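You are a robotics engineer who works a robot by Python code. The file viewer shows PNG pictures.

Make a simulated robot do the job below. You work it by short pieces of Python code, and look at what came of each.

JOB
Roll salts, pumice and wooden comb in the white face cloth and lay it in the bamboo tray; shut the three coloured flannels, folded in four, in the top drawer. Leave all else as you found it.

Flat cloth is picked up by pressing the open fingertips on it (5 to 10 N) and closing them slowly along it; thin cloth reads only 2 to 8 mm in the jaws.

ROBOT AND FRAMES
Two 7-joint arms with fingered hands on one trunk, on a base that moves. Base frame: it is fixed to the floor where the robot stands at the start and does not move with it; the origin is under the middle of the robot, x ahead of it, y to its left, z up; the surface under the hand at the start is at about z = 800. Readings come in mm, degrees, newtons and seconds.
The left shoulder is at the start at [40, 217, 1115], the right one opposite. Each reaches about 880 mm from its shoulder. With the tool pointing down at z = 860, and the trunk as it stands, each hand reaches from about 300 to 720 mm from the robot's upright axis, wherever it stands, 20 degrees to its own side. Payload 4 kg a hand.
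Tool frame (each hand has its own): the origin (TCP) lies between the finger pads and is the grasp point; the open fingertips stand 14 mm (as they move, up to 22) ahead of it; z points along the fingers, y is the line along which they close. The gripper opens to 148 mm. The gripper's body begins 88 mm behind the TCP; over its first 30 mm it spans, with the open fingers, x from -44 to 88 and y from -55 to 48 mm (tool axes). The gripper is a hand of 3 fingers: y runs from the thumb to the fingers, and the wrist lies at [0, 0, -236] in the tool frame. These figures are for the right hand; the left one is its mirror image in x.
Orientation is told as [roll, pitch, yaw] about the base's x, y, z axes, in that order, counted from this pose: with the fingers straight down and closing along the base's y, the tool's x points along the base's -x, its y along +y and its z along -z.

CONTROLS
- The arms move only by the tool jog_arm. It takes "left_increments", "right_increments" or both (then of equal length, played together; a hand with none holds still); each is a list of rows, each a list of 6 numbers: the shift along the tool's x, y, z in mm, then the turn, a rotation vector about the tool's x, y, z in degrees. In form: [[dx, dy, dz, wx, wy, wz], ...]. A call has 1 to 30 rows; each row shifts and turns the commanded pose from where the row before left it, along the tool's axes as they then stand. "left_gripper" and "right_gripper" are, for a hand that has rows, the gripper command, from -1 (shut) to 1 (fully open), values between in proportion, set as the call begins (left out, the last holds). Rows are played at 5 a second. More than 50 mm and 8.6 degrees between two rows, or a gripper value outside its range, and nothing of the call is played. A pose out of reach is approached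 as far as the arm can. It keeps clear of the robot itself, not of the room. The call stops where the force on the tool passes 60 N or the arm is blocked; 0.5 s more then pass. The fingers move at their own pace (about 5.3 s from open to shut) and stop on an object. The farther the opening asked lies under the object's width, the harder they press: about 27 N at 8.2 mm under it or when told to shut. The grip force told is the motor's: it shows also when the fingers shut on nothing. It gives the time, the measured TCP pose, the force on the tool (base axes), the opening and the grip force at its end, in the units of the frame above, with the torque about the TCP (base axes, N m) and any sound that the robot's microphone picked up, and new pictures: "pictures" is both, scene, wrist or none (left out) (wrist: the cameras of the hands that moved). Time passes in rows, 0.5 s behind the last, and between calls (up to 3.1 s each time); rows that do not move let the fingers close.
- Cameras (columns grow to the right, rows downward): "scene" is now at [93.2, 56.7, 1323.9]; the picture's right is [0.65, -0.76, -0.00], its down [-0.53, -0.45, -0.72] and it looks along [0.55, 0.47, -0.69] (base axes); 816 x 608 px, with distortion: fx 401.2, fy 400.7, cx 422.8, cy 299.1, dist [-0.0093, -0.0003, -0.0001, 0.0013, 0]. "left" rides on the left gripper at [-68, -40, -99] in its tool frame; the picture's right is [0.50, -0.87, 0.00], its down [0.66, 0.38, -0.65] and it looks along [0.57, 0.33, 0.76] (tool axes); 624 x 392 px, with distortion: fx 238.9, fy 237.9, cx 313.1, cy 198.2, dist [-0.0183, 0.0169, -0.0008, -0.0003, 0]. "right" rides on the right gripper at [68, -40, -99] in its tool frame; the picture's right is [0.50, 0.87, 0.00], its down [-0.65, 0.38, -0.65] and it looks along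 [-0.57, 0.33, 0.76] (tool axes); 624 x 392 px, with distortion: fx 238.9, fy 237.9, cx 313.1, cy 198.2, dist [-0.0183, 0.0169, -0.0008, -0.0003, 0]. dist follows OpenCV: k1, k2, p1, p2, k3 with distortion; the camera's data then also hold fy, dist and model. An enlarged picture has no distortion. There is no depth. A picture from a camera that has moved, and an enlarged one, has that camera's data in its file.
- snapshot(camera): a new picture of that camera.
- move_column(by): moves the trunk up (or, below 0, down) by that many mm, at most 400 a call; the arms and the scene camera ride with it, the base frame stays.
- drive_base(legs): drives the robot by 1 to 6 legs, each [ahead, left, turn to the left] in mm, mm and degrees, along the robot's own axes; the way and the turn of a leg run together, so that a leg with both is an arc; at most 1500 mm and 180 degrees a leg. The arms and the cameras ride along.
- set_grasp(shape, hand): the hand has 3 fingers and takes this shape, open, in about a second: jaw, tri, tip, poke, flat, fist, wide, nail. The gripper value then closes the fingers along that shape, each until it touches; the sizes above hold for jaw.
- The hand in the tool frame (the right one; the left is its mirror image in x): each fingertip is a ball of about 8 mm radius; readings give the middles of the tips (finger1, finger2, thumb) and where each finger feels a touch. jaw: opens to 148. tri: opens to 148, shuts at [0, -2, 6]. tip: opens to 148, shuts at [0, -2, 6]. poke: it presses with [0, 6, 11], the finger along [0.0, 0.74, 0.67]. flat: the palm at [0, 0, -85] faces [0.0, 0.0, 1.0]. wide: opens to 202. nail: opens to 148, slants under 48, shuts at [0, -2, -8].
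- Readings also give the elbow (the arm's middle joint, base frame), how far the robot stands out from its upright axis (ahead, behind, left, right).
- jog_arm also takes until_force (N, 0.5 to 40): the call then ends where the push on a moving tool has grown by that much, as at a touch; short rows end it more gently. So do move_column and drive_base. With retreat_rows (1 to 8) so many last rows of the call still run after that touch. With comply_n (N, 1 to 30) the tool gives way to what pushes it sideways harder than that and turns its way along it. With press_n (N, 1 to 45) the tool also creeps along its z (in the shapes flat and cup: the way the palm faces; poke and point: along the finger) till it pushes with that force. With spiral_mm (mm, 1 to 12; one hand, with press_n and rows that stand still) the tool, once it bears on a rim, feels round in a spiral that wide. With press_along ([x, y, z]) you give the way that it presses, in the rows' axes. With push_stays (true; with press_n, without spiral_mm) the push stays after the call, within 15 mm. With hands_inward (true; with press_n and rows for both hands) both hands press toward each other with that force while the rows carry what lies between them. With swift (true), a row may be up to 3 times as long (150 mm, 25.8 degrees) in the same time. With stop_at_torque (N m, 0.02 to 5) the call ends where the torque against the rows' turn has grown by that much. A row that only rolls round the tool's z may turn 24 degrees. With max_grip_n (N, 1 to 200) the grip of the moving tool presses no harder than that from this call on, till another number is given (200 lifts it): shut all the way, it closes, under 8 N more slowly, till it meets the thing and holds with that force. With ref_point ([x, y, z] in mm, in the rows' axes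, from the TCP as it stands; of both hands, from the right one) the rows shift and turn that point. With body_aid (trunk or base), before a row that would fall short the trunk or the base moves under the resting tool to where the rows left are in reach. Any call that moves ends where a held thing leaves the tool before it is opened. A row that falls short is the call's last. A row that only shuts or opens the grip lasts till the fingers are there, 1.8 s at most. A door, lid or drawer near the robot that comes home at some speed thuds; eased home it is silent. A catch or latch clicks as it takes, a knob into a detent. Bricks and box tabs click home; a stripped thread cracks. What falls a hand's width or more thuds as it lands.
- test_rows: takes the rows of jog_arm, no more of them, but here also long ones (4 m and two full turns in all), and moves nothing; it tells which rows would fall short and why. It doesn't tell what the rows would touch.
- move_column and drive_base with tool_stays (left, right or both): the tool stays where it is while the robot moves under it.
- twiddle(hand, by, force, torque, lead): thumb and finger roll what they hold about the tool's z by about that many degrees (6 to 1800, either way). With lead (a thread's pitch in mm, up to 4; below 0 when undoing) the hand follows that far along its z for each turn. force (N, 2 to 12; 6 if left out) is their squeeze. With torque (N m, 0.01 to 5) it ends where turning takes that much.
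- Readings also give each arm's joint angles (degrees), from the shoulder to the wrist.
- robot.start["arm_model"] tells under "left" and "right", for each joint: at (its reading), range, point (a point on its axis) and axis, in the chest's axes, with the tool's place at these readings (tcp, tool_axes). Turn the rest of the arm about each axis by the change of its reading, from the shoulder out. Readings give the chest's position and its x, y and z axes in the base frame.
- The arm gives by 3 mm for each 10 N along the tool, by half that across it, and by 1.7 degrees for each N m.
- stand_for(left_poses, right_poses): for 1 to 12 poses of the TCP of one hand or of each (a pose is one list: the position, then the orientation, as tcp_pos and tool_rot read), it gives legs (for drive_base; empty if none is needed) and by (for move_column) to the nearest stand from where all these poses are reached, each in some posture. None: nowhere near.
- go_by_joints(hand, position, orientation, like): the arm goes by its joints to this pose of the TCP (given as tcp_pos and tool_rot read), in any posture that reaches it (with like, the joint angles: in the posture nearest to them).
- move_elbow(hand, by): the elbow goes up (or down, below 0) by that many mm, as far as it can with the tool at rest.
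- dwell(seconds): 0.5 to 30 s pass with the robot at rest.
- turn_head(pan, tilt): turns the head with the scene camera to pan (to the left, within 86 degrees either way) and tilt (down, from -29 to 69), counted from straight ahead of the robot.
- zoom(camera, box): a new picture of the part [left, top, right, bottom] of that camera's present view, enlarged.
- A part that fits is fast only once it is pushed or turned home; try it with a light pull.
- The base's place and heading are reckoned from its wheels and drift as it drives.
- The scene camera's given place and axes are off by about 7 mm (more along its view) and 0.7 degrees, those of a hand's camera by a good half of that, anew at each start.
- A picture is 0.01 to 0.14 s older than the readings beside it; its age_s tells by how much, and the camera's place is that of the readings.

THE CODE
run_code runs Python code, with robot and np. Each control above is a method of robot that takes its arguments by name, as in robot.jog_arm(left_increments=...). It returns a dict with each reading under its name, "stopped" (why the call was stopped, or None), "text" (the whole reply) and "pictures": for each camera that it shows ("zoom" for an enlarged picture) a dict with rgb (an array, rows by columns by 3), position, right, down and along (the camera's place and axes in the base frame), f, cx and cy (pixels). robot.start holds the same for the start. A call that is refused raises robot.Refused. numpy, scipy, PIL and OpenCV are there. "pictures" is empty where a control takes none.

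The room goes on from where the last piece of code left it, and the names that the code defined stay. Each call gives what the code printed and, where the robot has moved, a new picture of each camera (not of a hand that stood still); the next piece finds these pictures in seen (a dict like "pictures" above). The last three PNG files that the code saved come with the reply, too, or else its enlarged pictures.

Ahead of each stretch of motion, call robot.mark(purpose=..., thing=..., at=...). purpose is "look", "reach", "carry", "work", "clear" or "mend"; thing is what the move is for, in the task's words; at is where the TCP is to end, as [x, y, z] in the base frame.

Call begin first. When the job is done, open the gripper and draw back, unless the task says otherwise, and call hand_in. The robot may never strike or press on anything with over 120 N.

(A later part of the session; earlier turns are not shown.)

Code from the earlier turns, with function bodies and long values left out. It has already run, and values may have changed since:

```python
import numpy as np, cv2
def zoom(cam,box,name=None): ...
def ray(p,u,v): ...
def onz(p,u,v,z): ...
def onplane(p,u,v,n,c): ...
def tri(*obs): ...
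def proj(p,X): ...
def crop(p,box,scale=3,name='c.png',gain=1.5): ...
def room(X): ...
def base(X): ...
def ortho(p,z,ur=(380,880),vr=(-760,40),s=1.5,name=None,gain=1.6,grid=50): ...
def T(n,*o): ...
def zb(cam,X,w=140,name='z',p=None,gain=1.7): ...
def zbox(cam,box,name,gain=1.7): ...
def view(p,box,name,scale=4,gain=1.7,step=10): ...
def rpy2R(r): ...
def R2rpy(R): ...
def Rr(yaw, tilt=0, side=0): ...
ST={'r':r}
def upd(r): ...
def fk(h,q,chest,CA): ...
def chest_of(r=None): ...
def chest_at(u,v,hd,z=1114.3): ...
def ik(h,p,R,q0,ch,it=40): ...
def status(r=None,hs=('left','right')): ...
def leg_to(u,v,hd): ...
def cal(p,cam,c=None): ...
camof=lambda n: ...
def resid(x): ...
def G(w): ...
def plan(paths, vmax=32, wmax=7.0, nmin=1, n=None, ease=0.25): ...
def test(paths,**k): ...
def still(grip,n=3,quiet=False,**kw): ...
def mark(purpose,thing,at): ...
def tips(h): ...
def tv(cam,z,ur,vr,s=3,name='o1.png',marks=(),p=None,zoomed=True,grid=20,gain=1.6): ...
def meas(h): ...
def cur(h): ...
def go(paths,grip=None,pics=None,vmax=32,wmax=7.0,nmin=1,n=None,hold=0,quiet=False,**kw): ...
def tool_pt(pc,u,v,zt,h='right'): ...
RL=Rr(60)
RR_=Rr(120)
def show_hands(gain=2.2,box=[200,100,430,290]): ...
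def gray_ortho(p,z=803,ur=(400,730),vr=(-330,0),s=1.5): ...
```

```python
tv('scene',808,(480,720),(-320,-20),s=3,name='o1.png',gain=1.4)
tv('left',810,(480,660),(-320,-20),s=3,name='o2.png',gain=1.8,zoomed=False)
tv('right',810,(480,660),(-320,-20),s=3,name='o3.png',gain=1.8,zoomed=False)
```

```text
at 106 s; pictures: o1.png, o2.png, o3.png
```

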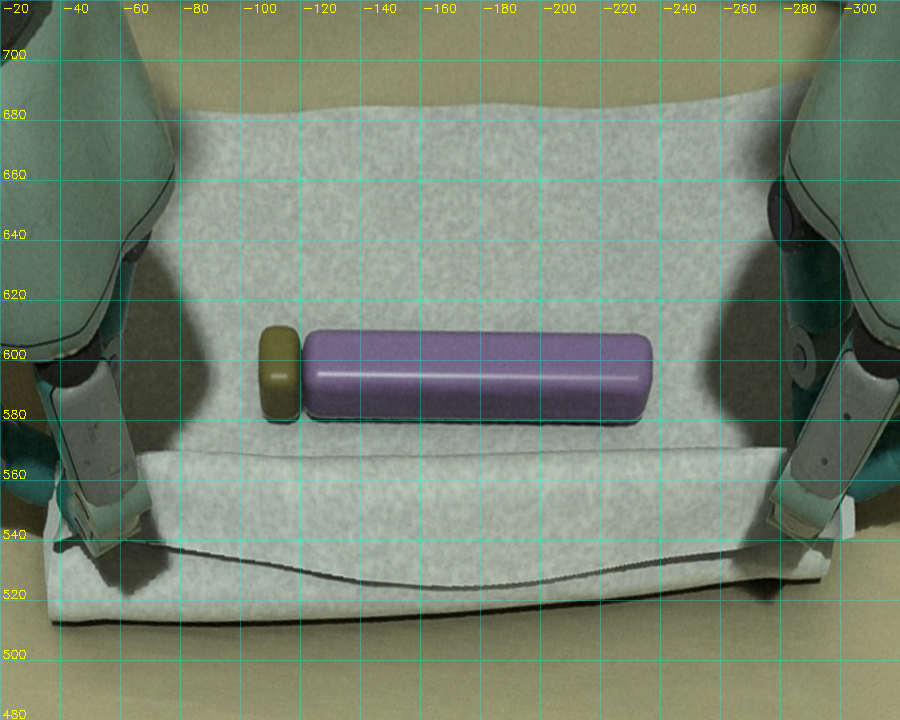

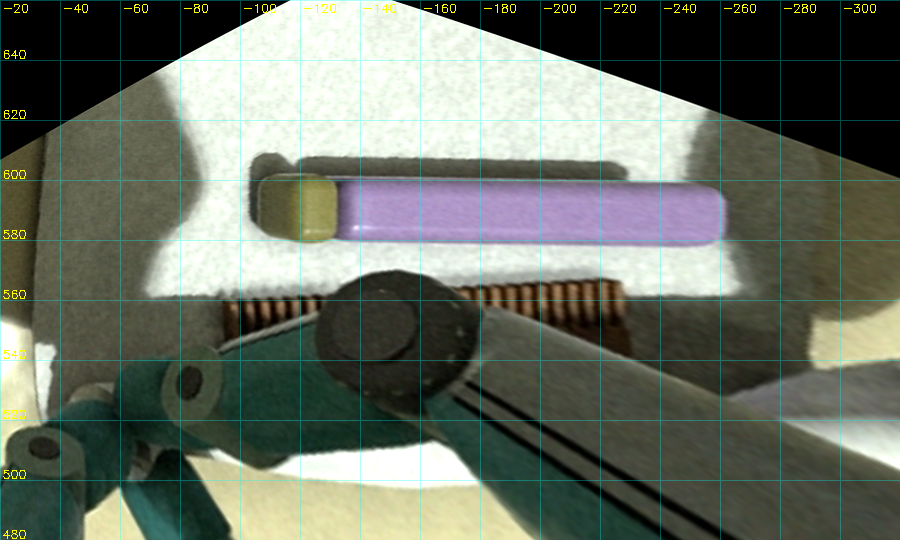

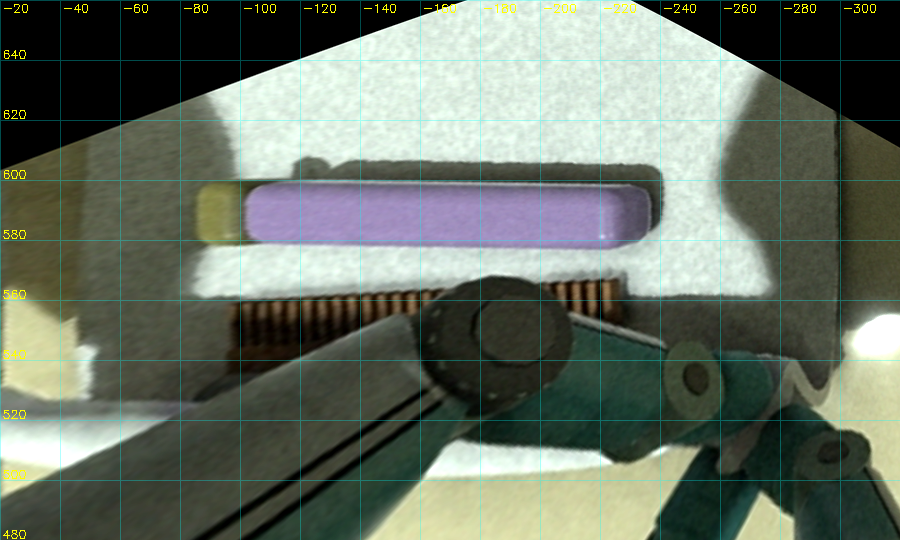

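```python
mark('work','white face cloth, first turn',[608,-290,828])
r=go({'left':[([578,-47,845],RL)],'right':[([575,-290,845],RR_)]},vmax=5,pics='both')
q=zbox('scene',[330,270,530,420],'zq',gain=1.4)
```

```text
t 108.3 stopped: None
left tcp [577.5 -46.4 844.3] z [0.0, 0.0, -1.0] y [-0.87, 0.5, 0.0] F [-0.7 -0.3 -0.2] w 8.0 gf 27.0 elb [ 439.9  200.  1090. ] q [  86.   12.  -90.   90. -129.  108.    3.]
right tcp [ 575.  -289.7  845.1] z [0.0, 0.0, -1.0] y [-0.86, -0.5, -0.0] F [-0.5  0.8  0.6] w 9.7 gf 27.2 elb [ 467.9 -547.3 1117. ] q [  91.   49.  -98.  114. -123.  100.   14.]
robot [  87.3 -135.4] hd 9.6 chest z 1115.1 out [600.0, 280.0, 320.0, 540.0]
at 108 s; pictures: scene, right, left, zq.png
```

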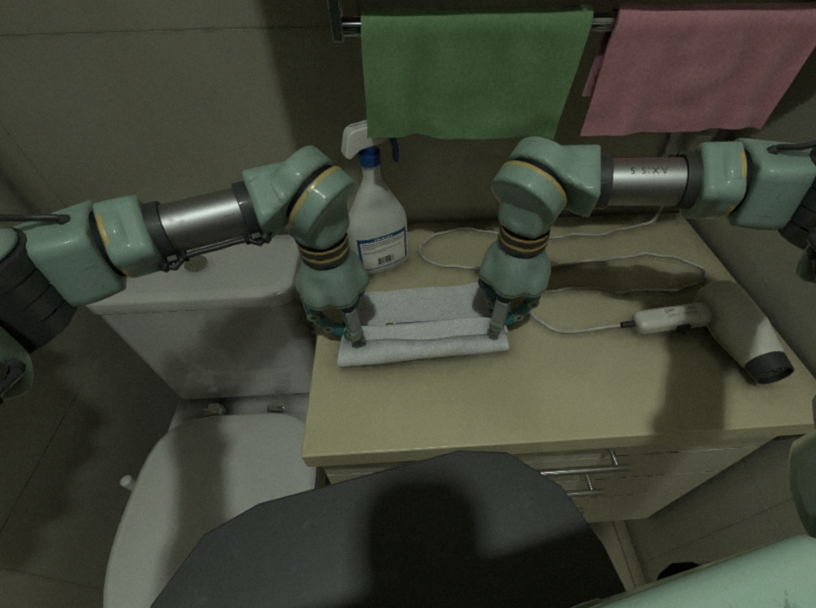

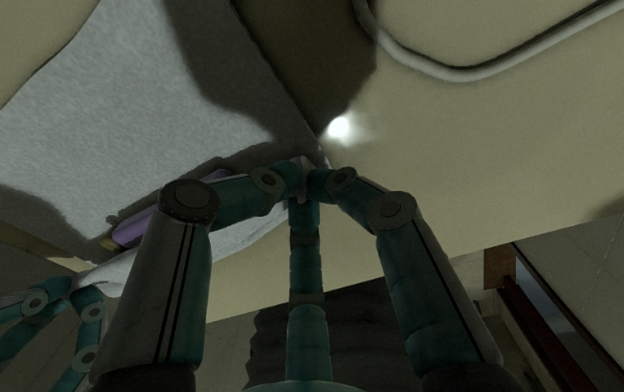

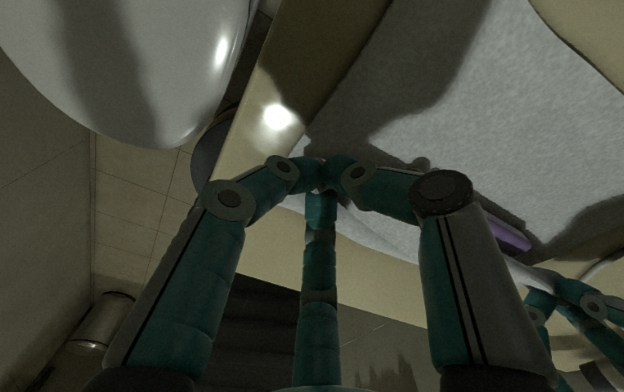

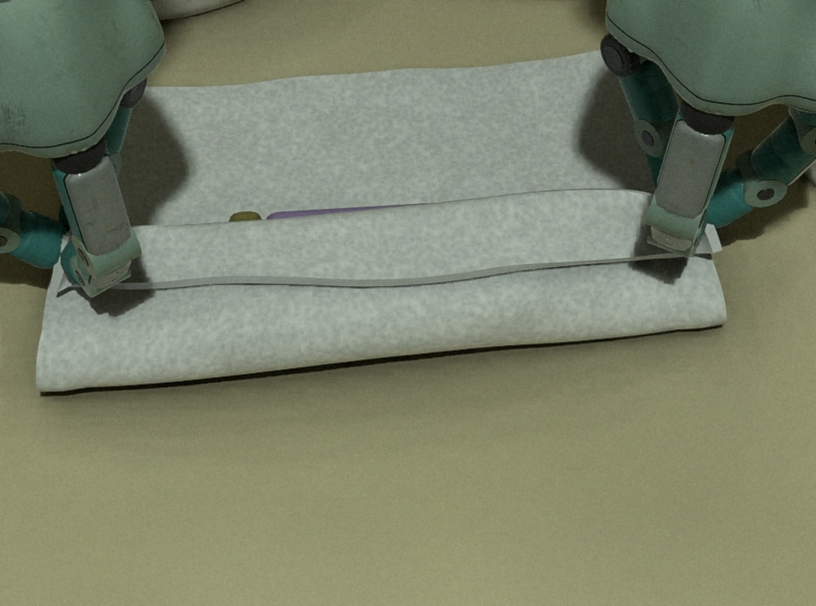

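```python
tv('scene',808,(500,720),(-320,-20),s=3,name='o1.png',gain=1.4)
tv('left',812,(500,660),(-320,-20),s=3,name='o2.png',gain=1.8,zoomed=False)
tv('right',812,(500,660),(-320,-20),s=3,name='o3.png',gain=1.8,zoomed=False)
```

```text
at 108 s; pictures: o1.png, o2.png, o3.png
```

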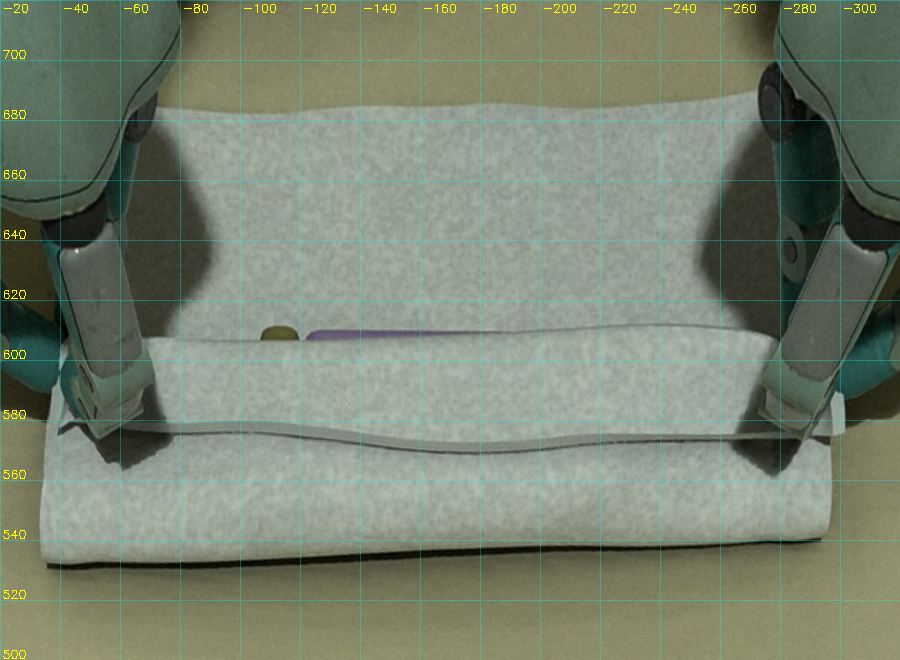

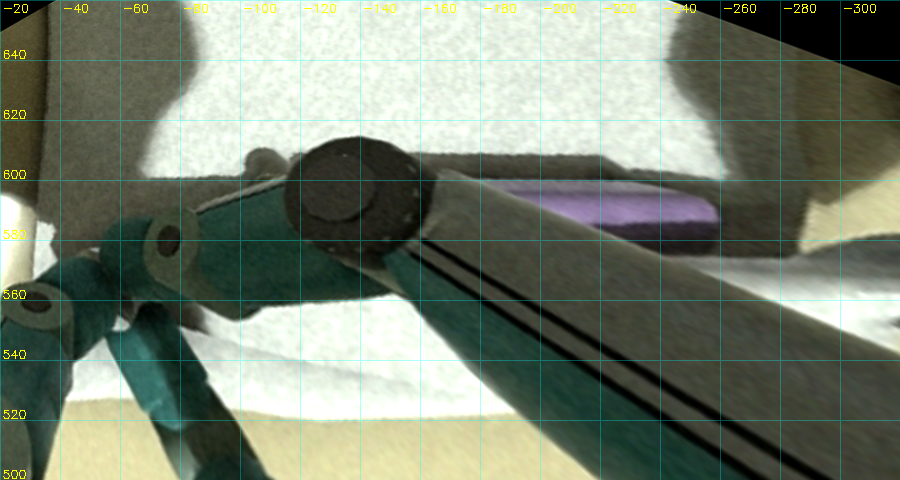

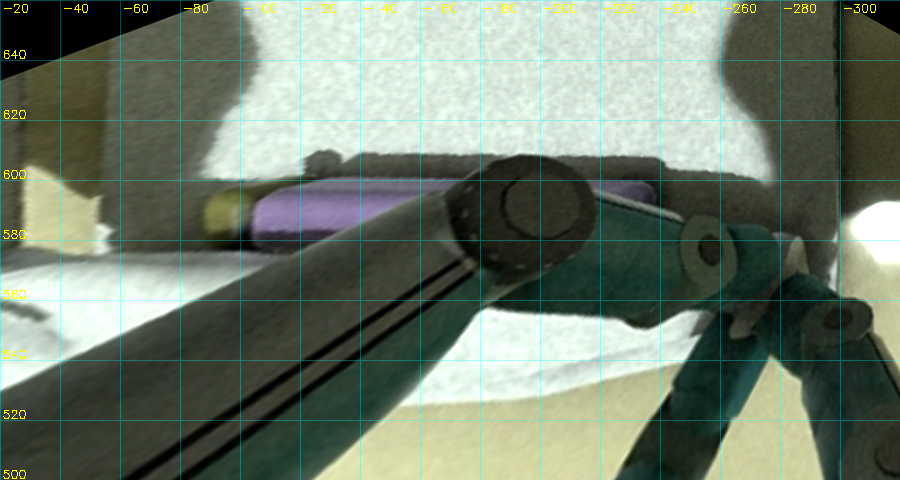

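```python
r=go({'left':[([598,-47,841],RL),([604,-48,830],RL)],'right':[([595,-290,841],RR_),([601,-289,830],RR_)]},vmax=6,quiet=True)
mark('clear','white face cloth',[630,-295,860])
r=still({'left':40,'right':40},n=6,pictures='both')
q=zbox('scene',[330,255,530,405],'zq',gain=1.4)
show_hands(box=[150,80,480,290])
```

```text
t 112.3 stopped: None
left tcp [604.4 -47.6 830.4] z [0.0, 0.0, -1.0] y [-0.87, 0.49, 0.0] F [ 0.1  0.1 -0.1] w 41.4 gf 0.1 elb [ 444.2  184.5 1084. ] q [  85.   10.  -91.   82. -128.  106.   -1.]
right tcp [ 601.7 -289.5  829.9] z [0.0, 0.0, -1.0] y [-0.86, -0.5, -0.0] F [-0.3  0.4  0.7] w 41.0 gf 0.1 elb [ 474.5 -537.6 1110. ] q [  90.   47.  -98.  107. -123.   98.   10.]
robot [  87.3 -135.4] hd 9.6 chest z 1115.1 out [620.0, 280.0, 310.0, 540.0]
at 112 s; pictures: scene, right, left, zq.png, hands.png
```

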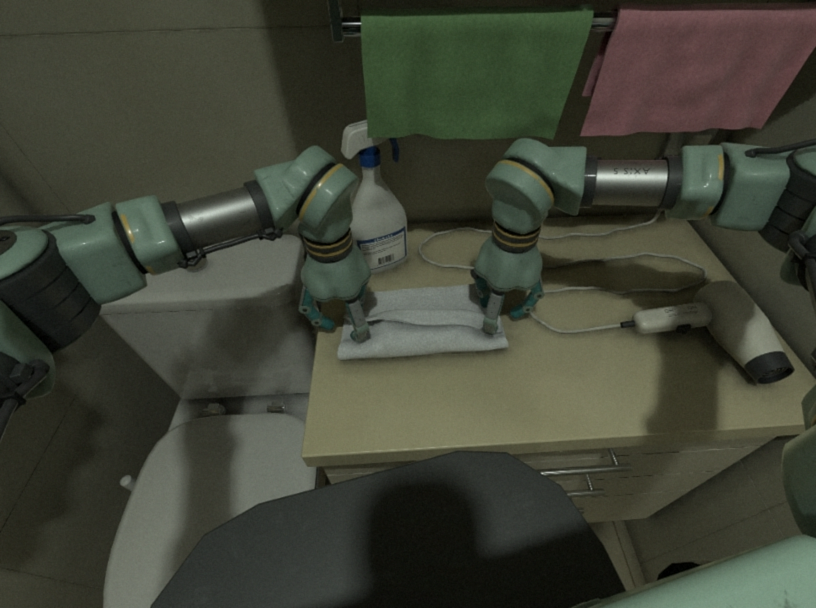

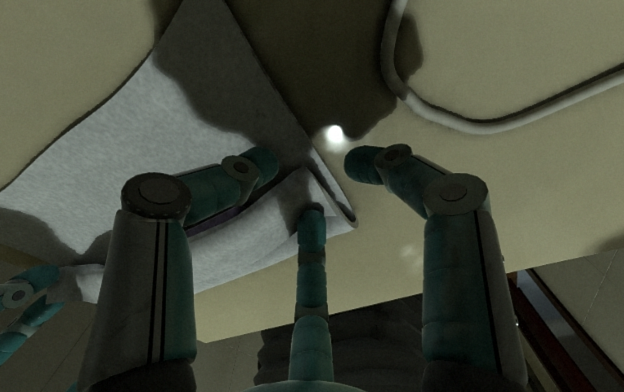

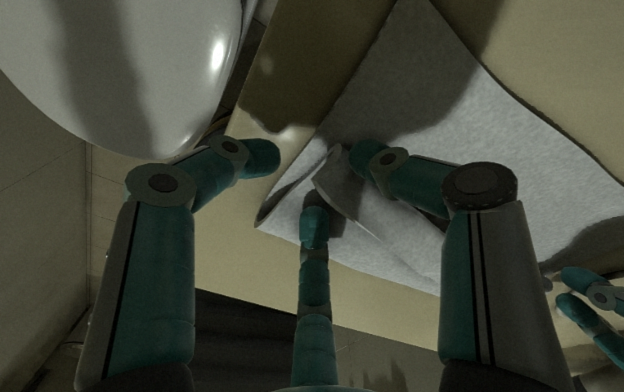

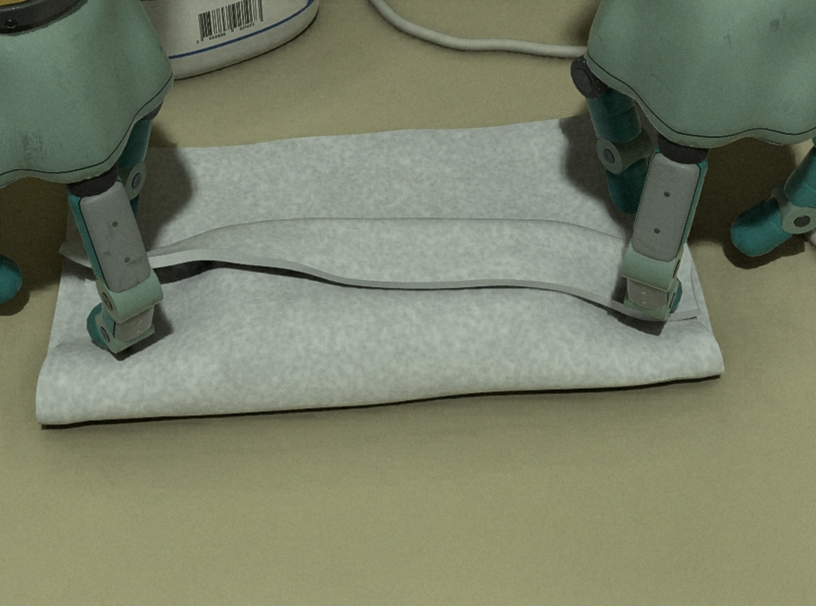

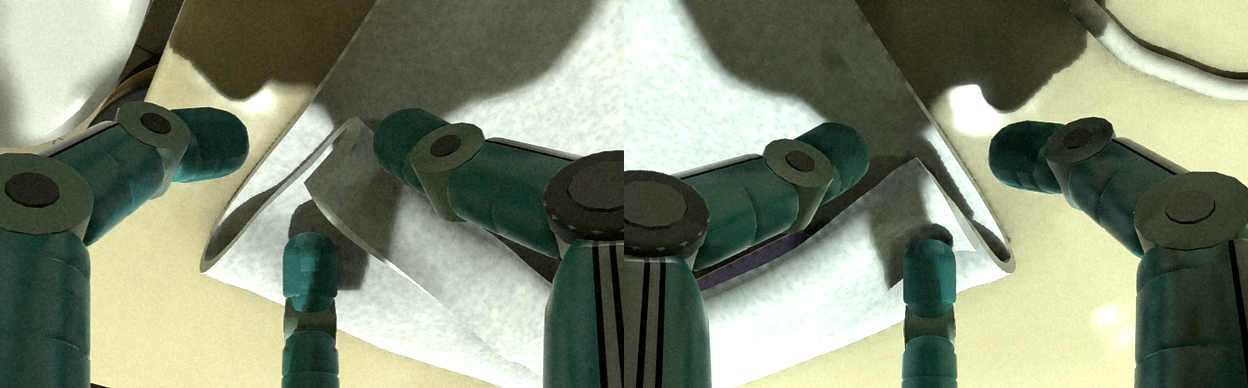

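```python
mark('work','white face cloth, hem',[652,-289,826])
r=go({'left':[([614,-49,827],RL),([652,-48,827],RL)],'right':[([608,-289,825],RR_),([652,-289,825],RR_)]},vmax=6,pics='both')
q=zbox('scene',[330,255,530,405],'zq',gain=1.4)
show_hands(box=[150,80,480,290])
```

```text
t 115.2 stopped: None
left tcp [651.5 -48.8 826.7] z [-0.0, -0.0, -1.0] y [-0.86, 0.5, 0.0] F [-0.2  0.  -0.3] w 41.4 gf 0.0 elb [ 451.5  151.7 1086. ] q [  86.    5.  -92.   66. -126.  104.  -11.]
right tcp [ 651.9 -288.5  825. ] z [-0.0, 0.0, -1.0] y [-0.86, -0.5, 0.0] F [-0.9  0.3  0.2] w 41.2 gf 0.1 elb [ 488.6 -514.3 1108. ] q [  89.   43.  -99.   94. -121.   97.    1.]
robot [  87.3 -135.4] hd 9.6 chest z 1115.1 out [670.0, 280.0, 280.0, 520.0]
at 115 s; pictures: scene, right, left, zq.png, hands.png
```

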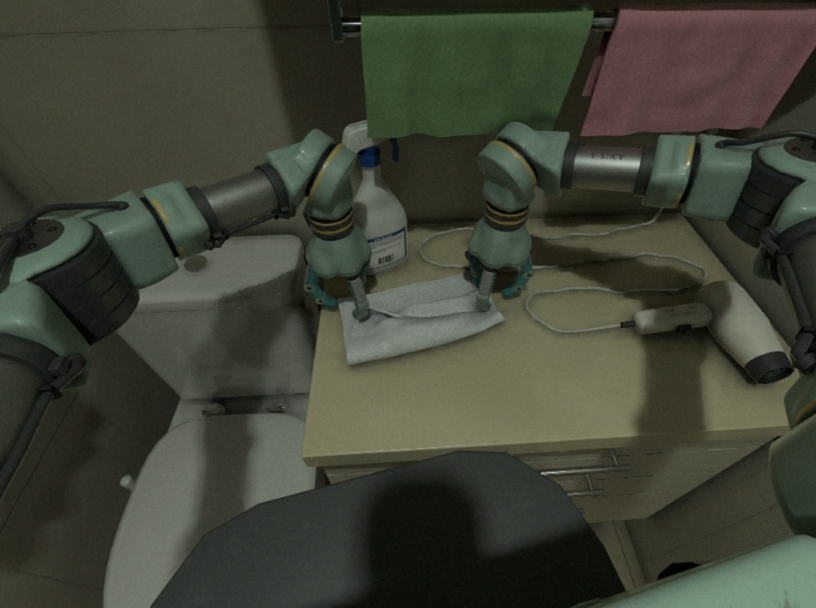

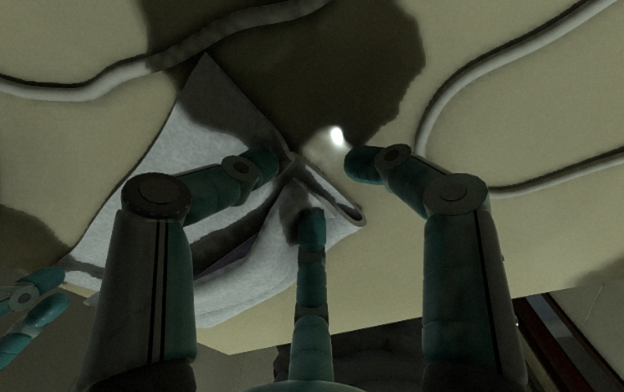

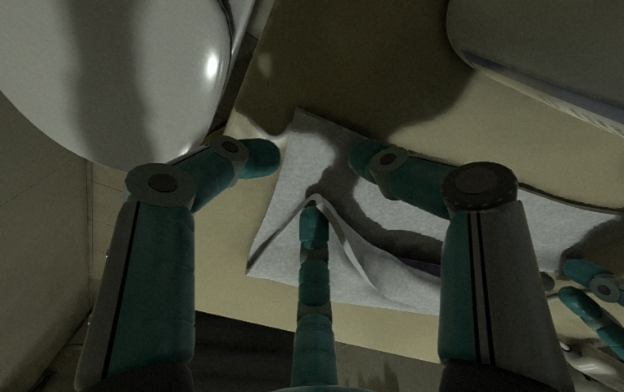

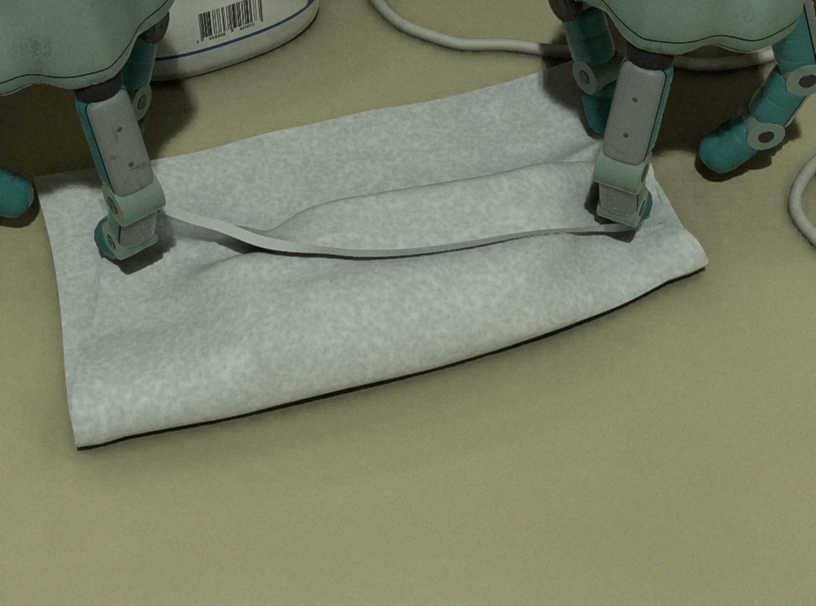

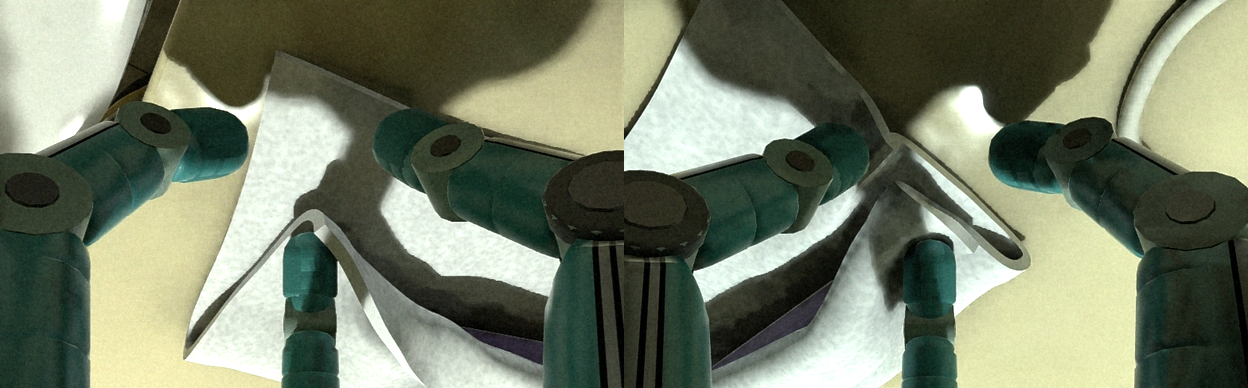

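```python
tv('scene',806,(500,760),(-340,-10),s=2.8,name='o1.png',gain=1.4,marks=list(tips('left'))+list(tips('right')))
tv('left',806,(500,760),(-340,-10),s=2.8,name='o2.png',gain=1.8,zoomed=False)
tv('right',806,(500,760),(-340,-10),s=2.8,name='o3.png',gain=1.8,zoomed=False)
```

```text
at 115 s; pictures: o1.png, o2.png, o3.png
```

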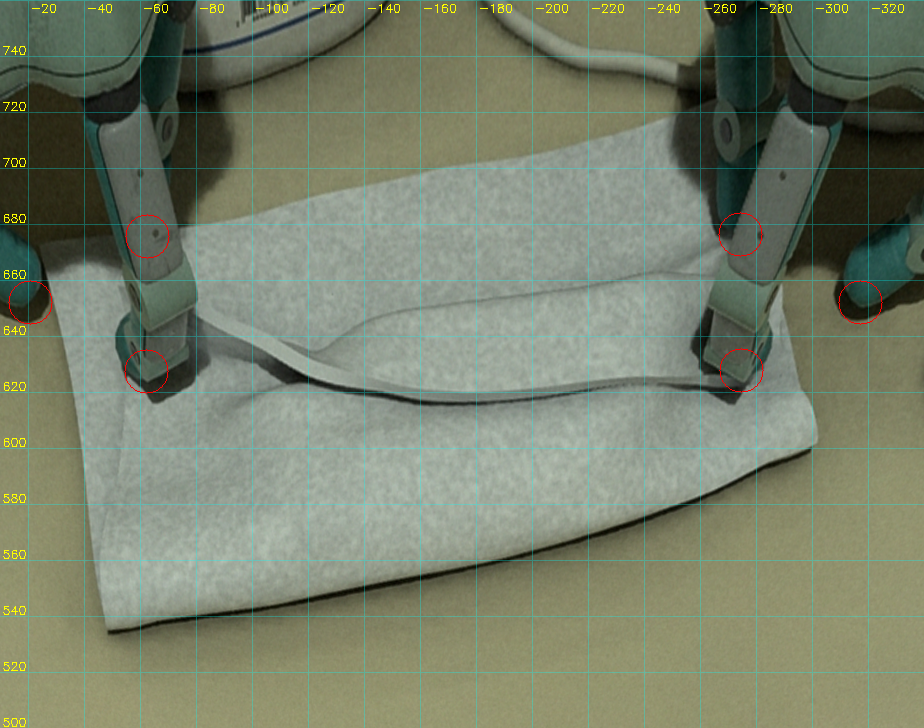

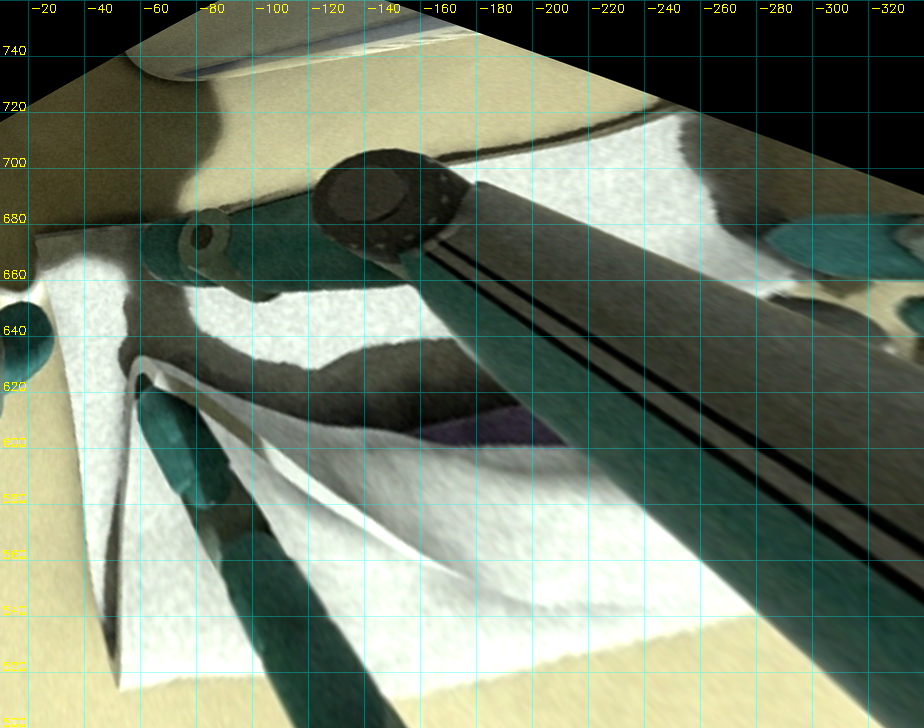

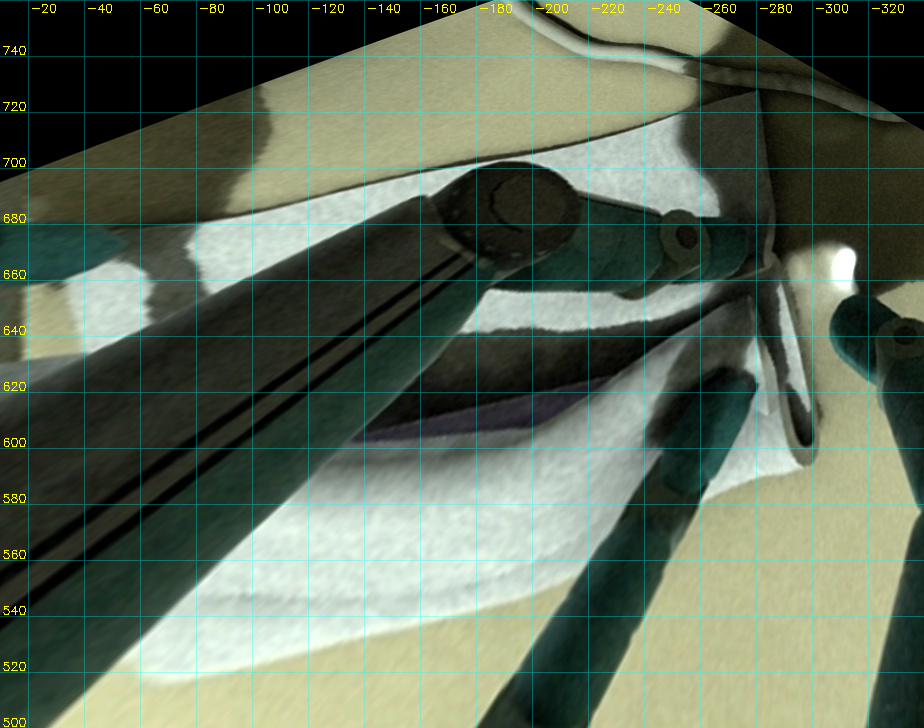

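```python
mark('mend','white face cloth, right end',[596,-292,822])
r=go({'right':[([652,-289,823],RR_)]},n=2,quiet=True)
r=go({'right':[([598,-293,823],RR_)]},vmax=7,press_n=3,pics='both')
tv('scene',806,(500,760),(-340,-10),s=2.8,name='o1.png',gain=1.4,marks=list(tips('left'))+list(tips('right')))
show_hands(box=[150,80,480,290])
```

```text
t 118.4 stopped: None
right tcp [ 598.  -293.2  821.9] z [-0.0, -0.0, -1.0] y [-0.87, -0.5, 0.01] F [1.4 1.  3.6] w 40.7 gf 0.0 elb [ 472.8 -540.2 1105. ] q [  89.   48.  -99.  108. -124.   98.   10.]
robot [  87.3 -135.4] hd 9.6 chest z 1115.1 out [670.0, 280.0, 280.0, 540.0]
at 118 s; pictures: scene, right, o1.png, hands.png
```

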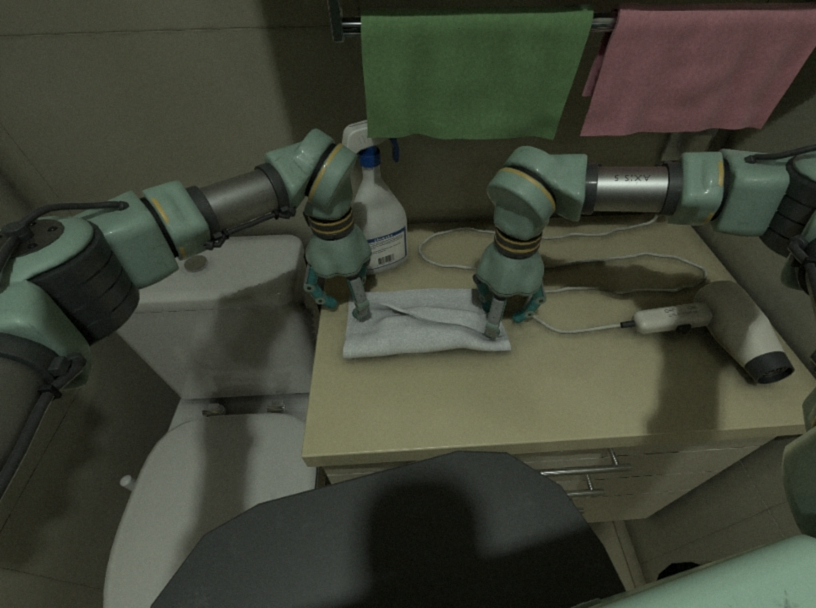

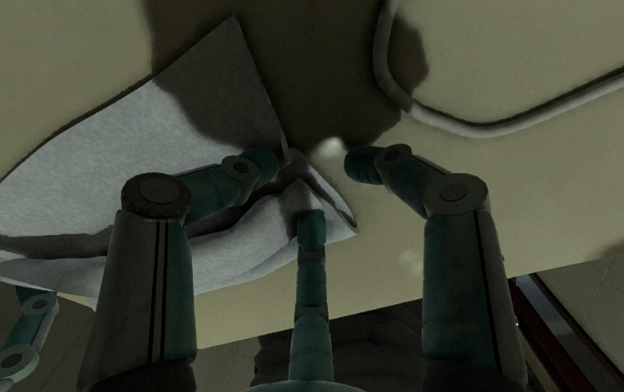

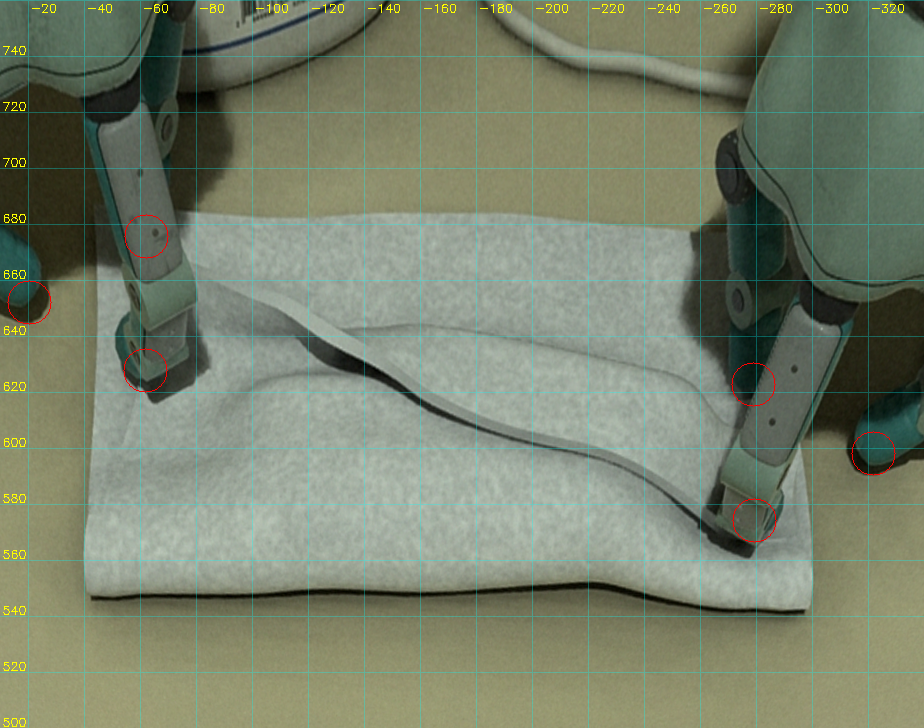

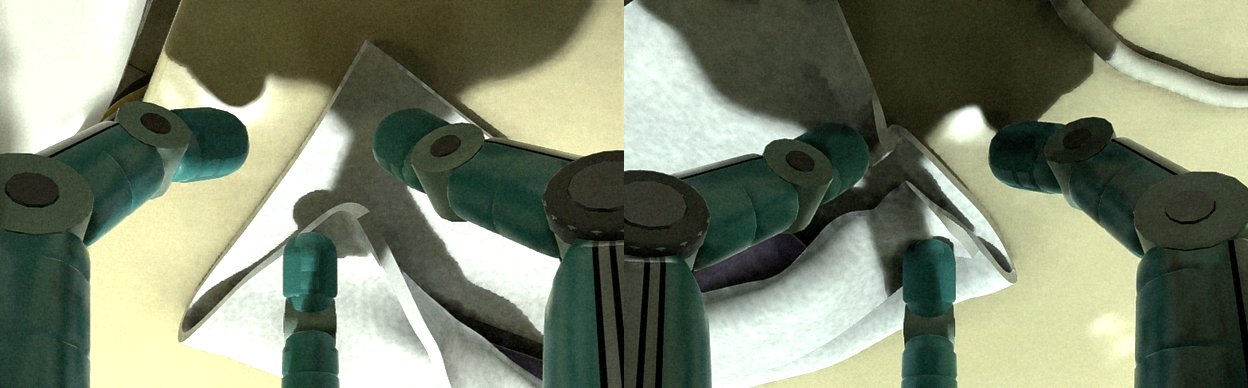

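```python
def at_tip(h,i,X,R): return np.array(X,float)-room(R@np.array(ST['r'][h+'_fingertips'][i]))
RLt=Rr(60,tilt=15)
mark('clear','white face cloth',[610,-420,880])
r=go({'right':[([598,-295,850],RR_),([610,-420,885],RR_)]},vmax=28,quiet=True)
wp=[(at_tip('left',1,X,RLt),RLt) for X in ([630,-72,836],[624,-110,840],[618,-165,841])]
print([w[0] for w in wp]);test({'left':wp})
mark('mend','white face cloth, hem',wp[-1][0])
r=go({'left':wp},vmax=10,pics='both')
tv('scene',806,(500,760),(-340,-10),s=2.8,name='o1.png',gain=1.4,marks=list(tips('left')))
zbox('left',[150,80,560,330],'zl',gain=2.0)
```

```text
[array([651.8, -58.4, 847.8]), array([645.8, -96.4, 851.8]), array([ 639.8, -151.4,  852.8])]
7 rows; every row is in reach
left 
left model: err 0.2 elbow min [ 445.8  100.3 1086. ] max [ 457.7  179.5 1091.6] q end [  86.   -3.  -91.   77. -138.  100.   11.]
t 124.0 stopped: None
left tcp [ 640.1 -151.7  852.2] z [0.25, 0.0, -0.97] y [-0.84, 0.5, -0.22] F [-0.4  0.8 -0.1] w 41.4 gf 0.0 elb [ 457.7  102.7 1095. ] q [  87.   -3.  -92.   78. -138.  100.   12.]
robot [  87.3 -135.4] hd 9.6 chest z 1115.1 out [610.0, 280.0, 280.0, 600.0]
at 124 s; pictures: scene, right, left, o1.png, zl.png
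```

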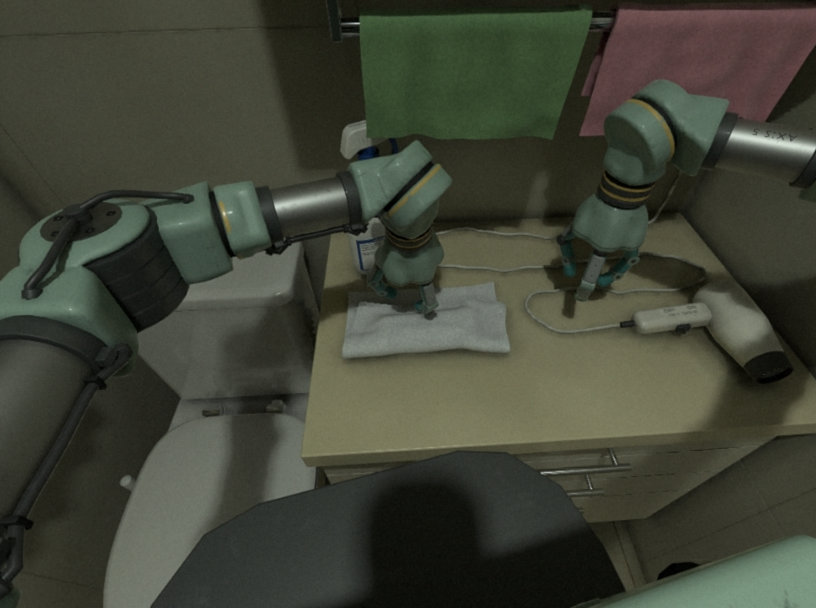

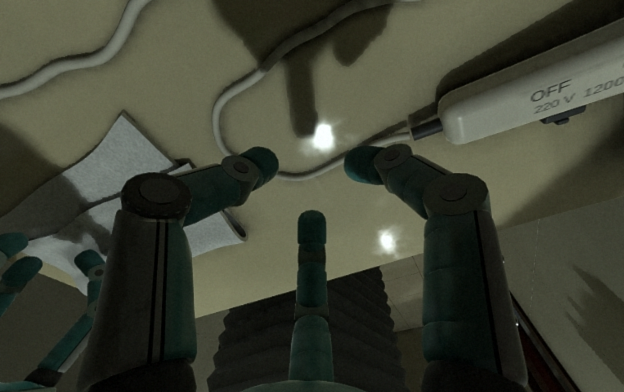

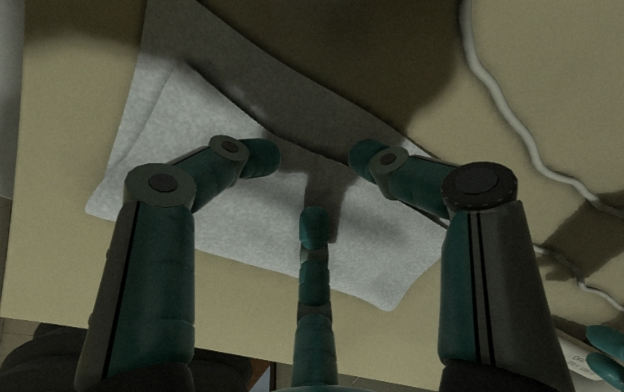

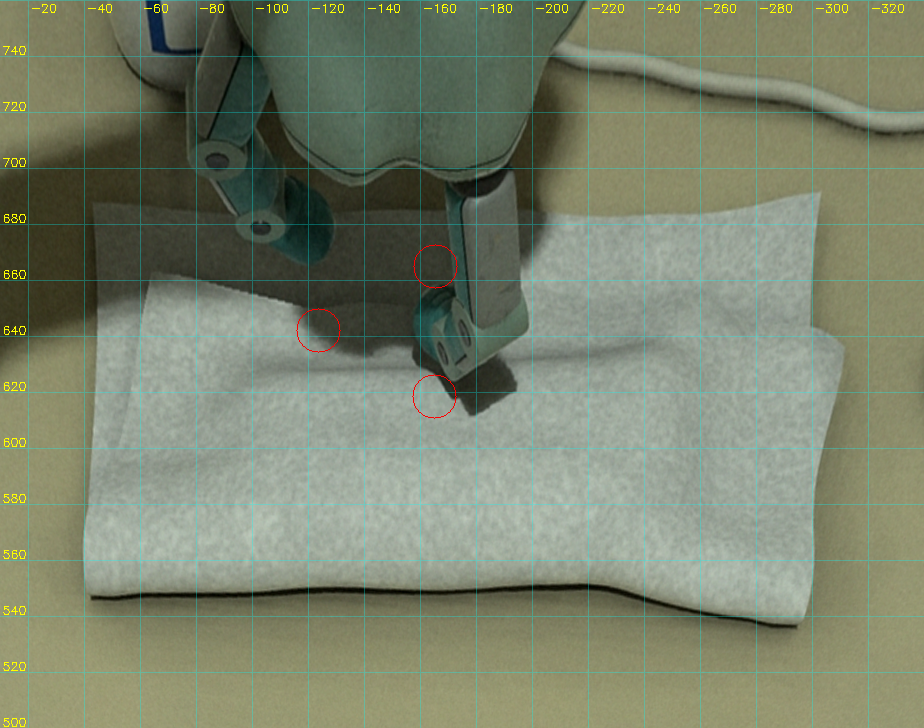

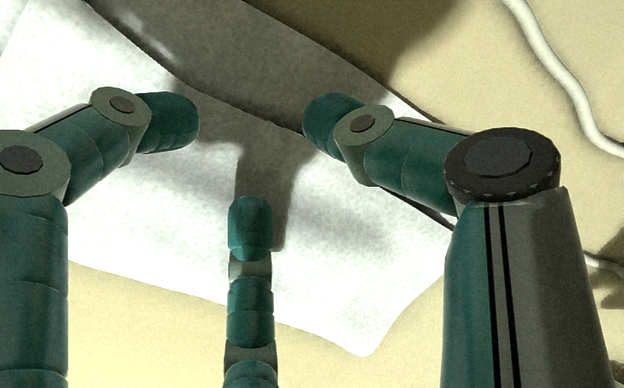

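```python
def gz(cam,X,w):
    p=robot.snapshot(camera=cam)['pictures'][cam];u,v=proj(p,base(X))[0];H,W=p['rgb'].shape[:2];h=w*H/W
    l=int(np.clip(u-w/2,0,W-w));t=int(np.clip(v-h/2,0,H-h))
    return cal(robot.zoom(camera=cam,box=[l,t,int(l+w),int(t+h)])['pictures']['zoom'],cam)
def sweep(pa,pb,ur,vr,zs,s=2,win=12):
    sc=[]
    for z in zs:
        a=cv2.cvtColor(ortho(pa,z,ur=ur,vr=vr,s=s,grid=0,gain=1),cv2.COLOR_RGB2GRAY).astype(np.float32)
        b=cv2.cvtColor(ortho(pb,z,ur=ur,vr=vr,s=s,grid=0,gain=1),cv2.COLOR_RGB2GRAY).astype(np.float32)
        f=lambda g:(cv2.GaussianBlur(np.log(g+5),(0,0),0.7*s)-cv2.GaussianBlur(np.log(g+5),(0,0),2.5*s))
        a=np.clip(f(a),-.03,.03);b=np.clip(f(b),-.03,.03)
        k=lambda g:cv2.blur(g,(int(win*s*2.5),int(win*s)))
        best=None
        for dv in (-2,-1,0,1,2):
            bb=np.roll(b,int(dv*s),1)
            c=k(a*bb)/np.sqrt(k(a*a)*k(bb*bb)+1e-12);best=c if best is None else np.maximum(best,c)
        sc.append(best)
    sc=np.array(sc);return np.array(zs)[sc.argmax(0)],sc.max(0)
pa=gz('scene',[610,-170,815],200);pb=cal(robot.snapshot(camera='left')['pictures']['left'],'left')
ur=(540,700);vr=(-310,-30)
Hh,C=sweep(pa,pb,ur,vr,np.arange(798,845,1.0),win=8)
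for v in (-70,-110,-140,-190,-220,-260):
    print(v,[(u,int(Hh[(700-u)*2,(-30-v)*2]),round(float(C[(700-u)*2,(-30-v)*2]),1)) for u in range(555,686,10)])
```

```text
-70 [(555, 808, 0.4), (565, 810, 0.5), (575, 808, 0.3), (585, 812, 0.4), (595, 824, 0.2), (605, 839, 0.3), (615, 811, 0.8), (625, 811, 0.7), (635, 811, 0.8), (645, 811, 0.9), (655, 811, 0.6), (665, 832, 0.5), (675, 804, 0.6), (685, 804, 0.8)]
-110 [(555, 803, 0.5), (565, 833, 0.4), (575, 808, 0.6), (585, 802, 0.3), (595, 835, 0.4), (605, 842, 0.4), (615, 830, 0.3), (625, 844, 0.3), (635, 832, 0.4), (645, 811, 0.8), (655, 803, 0.8), (665, 803, 0.6), (675, 800, 0.2), (685, 822, 0.3)]
-140 [(555, 818, 0.4), (565, 832, 0.4), (575, 833, 0.6), (585, 832, 0.7), (595, 830, 0.8), (605, 829, 0.7), (615, 832, 0.6), (625, 831, 0.4), (635, 813, 0.6), (645, 812, 0.6), (655, 832, 0.4), (665, 803, 0.6), (675, 830, 0.4), (685, 805, 0.9)]
-190 [(555, 805, 0.3), (565, 832, 0.4), (575, 838, 0.5), (585, 832, 0.3), (595, 844, 0.7), (605, 831, 0.9), (615, 816, 0.7), (625, 805, 0.7), (635, 841, 0.4), (645, 799, 0.5), (655, 829, 0.4), (665, 819, 0.6), (675, 830, 0.4), (685, 812, 0.4)]
-220 [(555, 827, 0.4), (565, 798, 0.3), (575, 833, 0.6), (585, 832, 0.7), (595, 831, 0.7), (605, 830, 0.6), (615, 838, 0.4), (625, 818, 0.5), (635, 814, 0.5), (645, 842, 0.6), (655, 842, 0.3), (665, 828, 0.5), (675, 840, 0.5), (685, 805, 0.7)]
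-260 [(555, 820, 0.5), (565, 817, 0.5), (575, 831, 0.3), (585, 828, 0.5), (595, 839, 0.2), (605, 807, 0.4), (615, 823, 0.4), (625, 821, 0.4), (635, 809, 0.4), (645, 823, 0.3), (655, 807, 0.3), (665, 830, 0.5), (675, 820, 0.3), (685, 799, 0.4)]
at 124 s; pictures: 179_zoom.png
```

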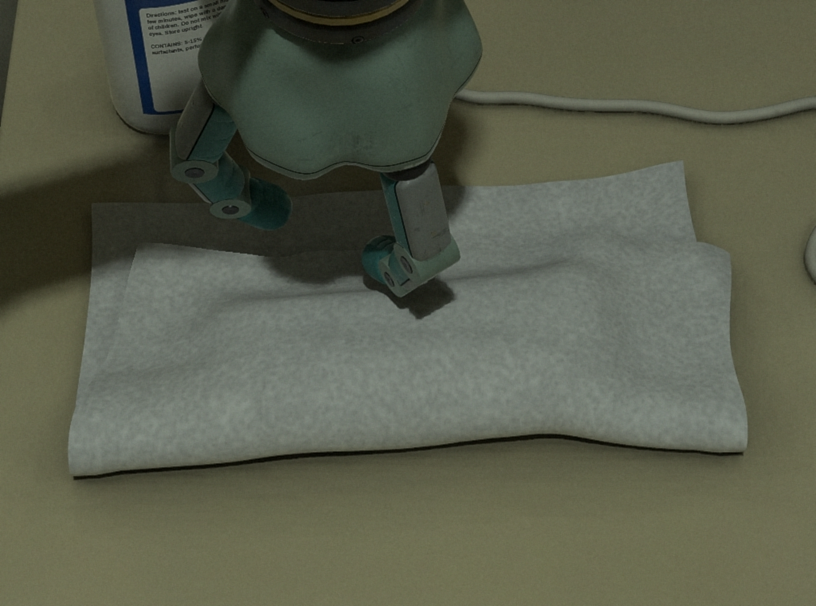

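```python
wp=[(at_tip('left',1,X,RLt),RLt) for X in ([605,-165,843],[598,-165,837.3],[590,-165,837.5],[568,-165,838])]
mark('work','white face cloth, inner flap',wp[-1][0])
r=go({'left':wp},vmax=6,pics='both')
print(tips('left'))
tv('scene',806,(480,740),(-340,-10),s=2.8,name='o1.png',gain=1.4)
```

```text
t 126.8 stopped: None
left tcp [ 589.4 -151.3  850.5] z [0.27, -0.0, -0.96] y [-0.84, 0.5, -0.23] F [0.  0.2 0.2] w 41.3 gf 0.1 elb [ 456.3  121.6 1091. ] q [  86.    0.  -92.   92. -142.  104.   21.]
robot [  87.3 -135.4] hd 9.6 chest z 1114.9 out [560.0, 280.0, 280.0, 600.0]
[[ 591.4 -123.4  844.8]
 [ 567.7 -164.9  838.5]
 [ 614.1 -165.2  851.5]]
at 127 s; pictures: scene, left, o1.png
```

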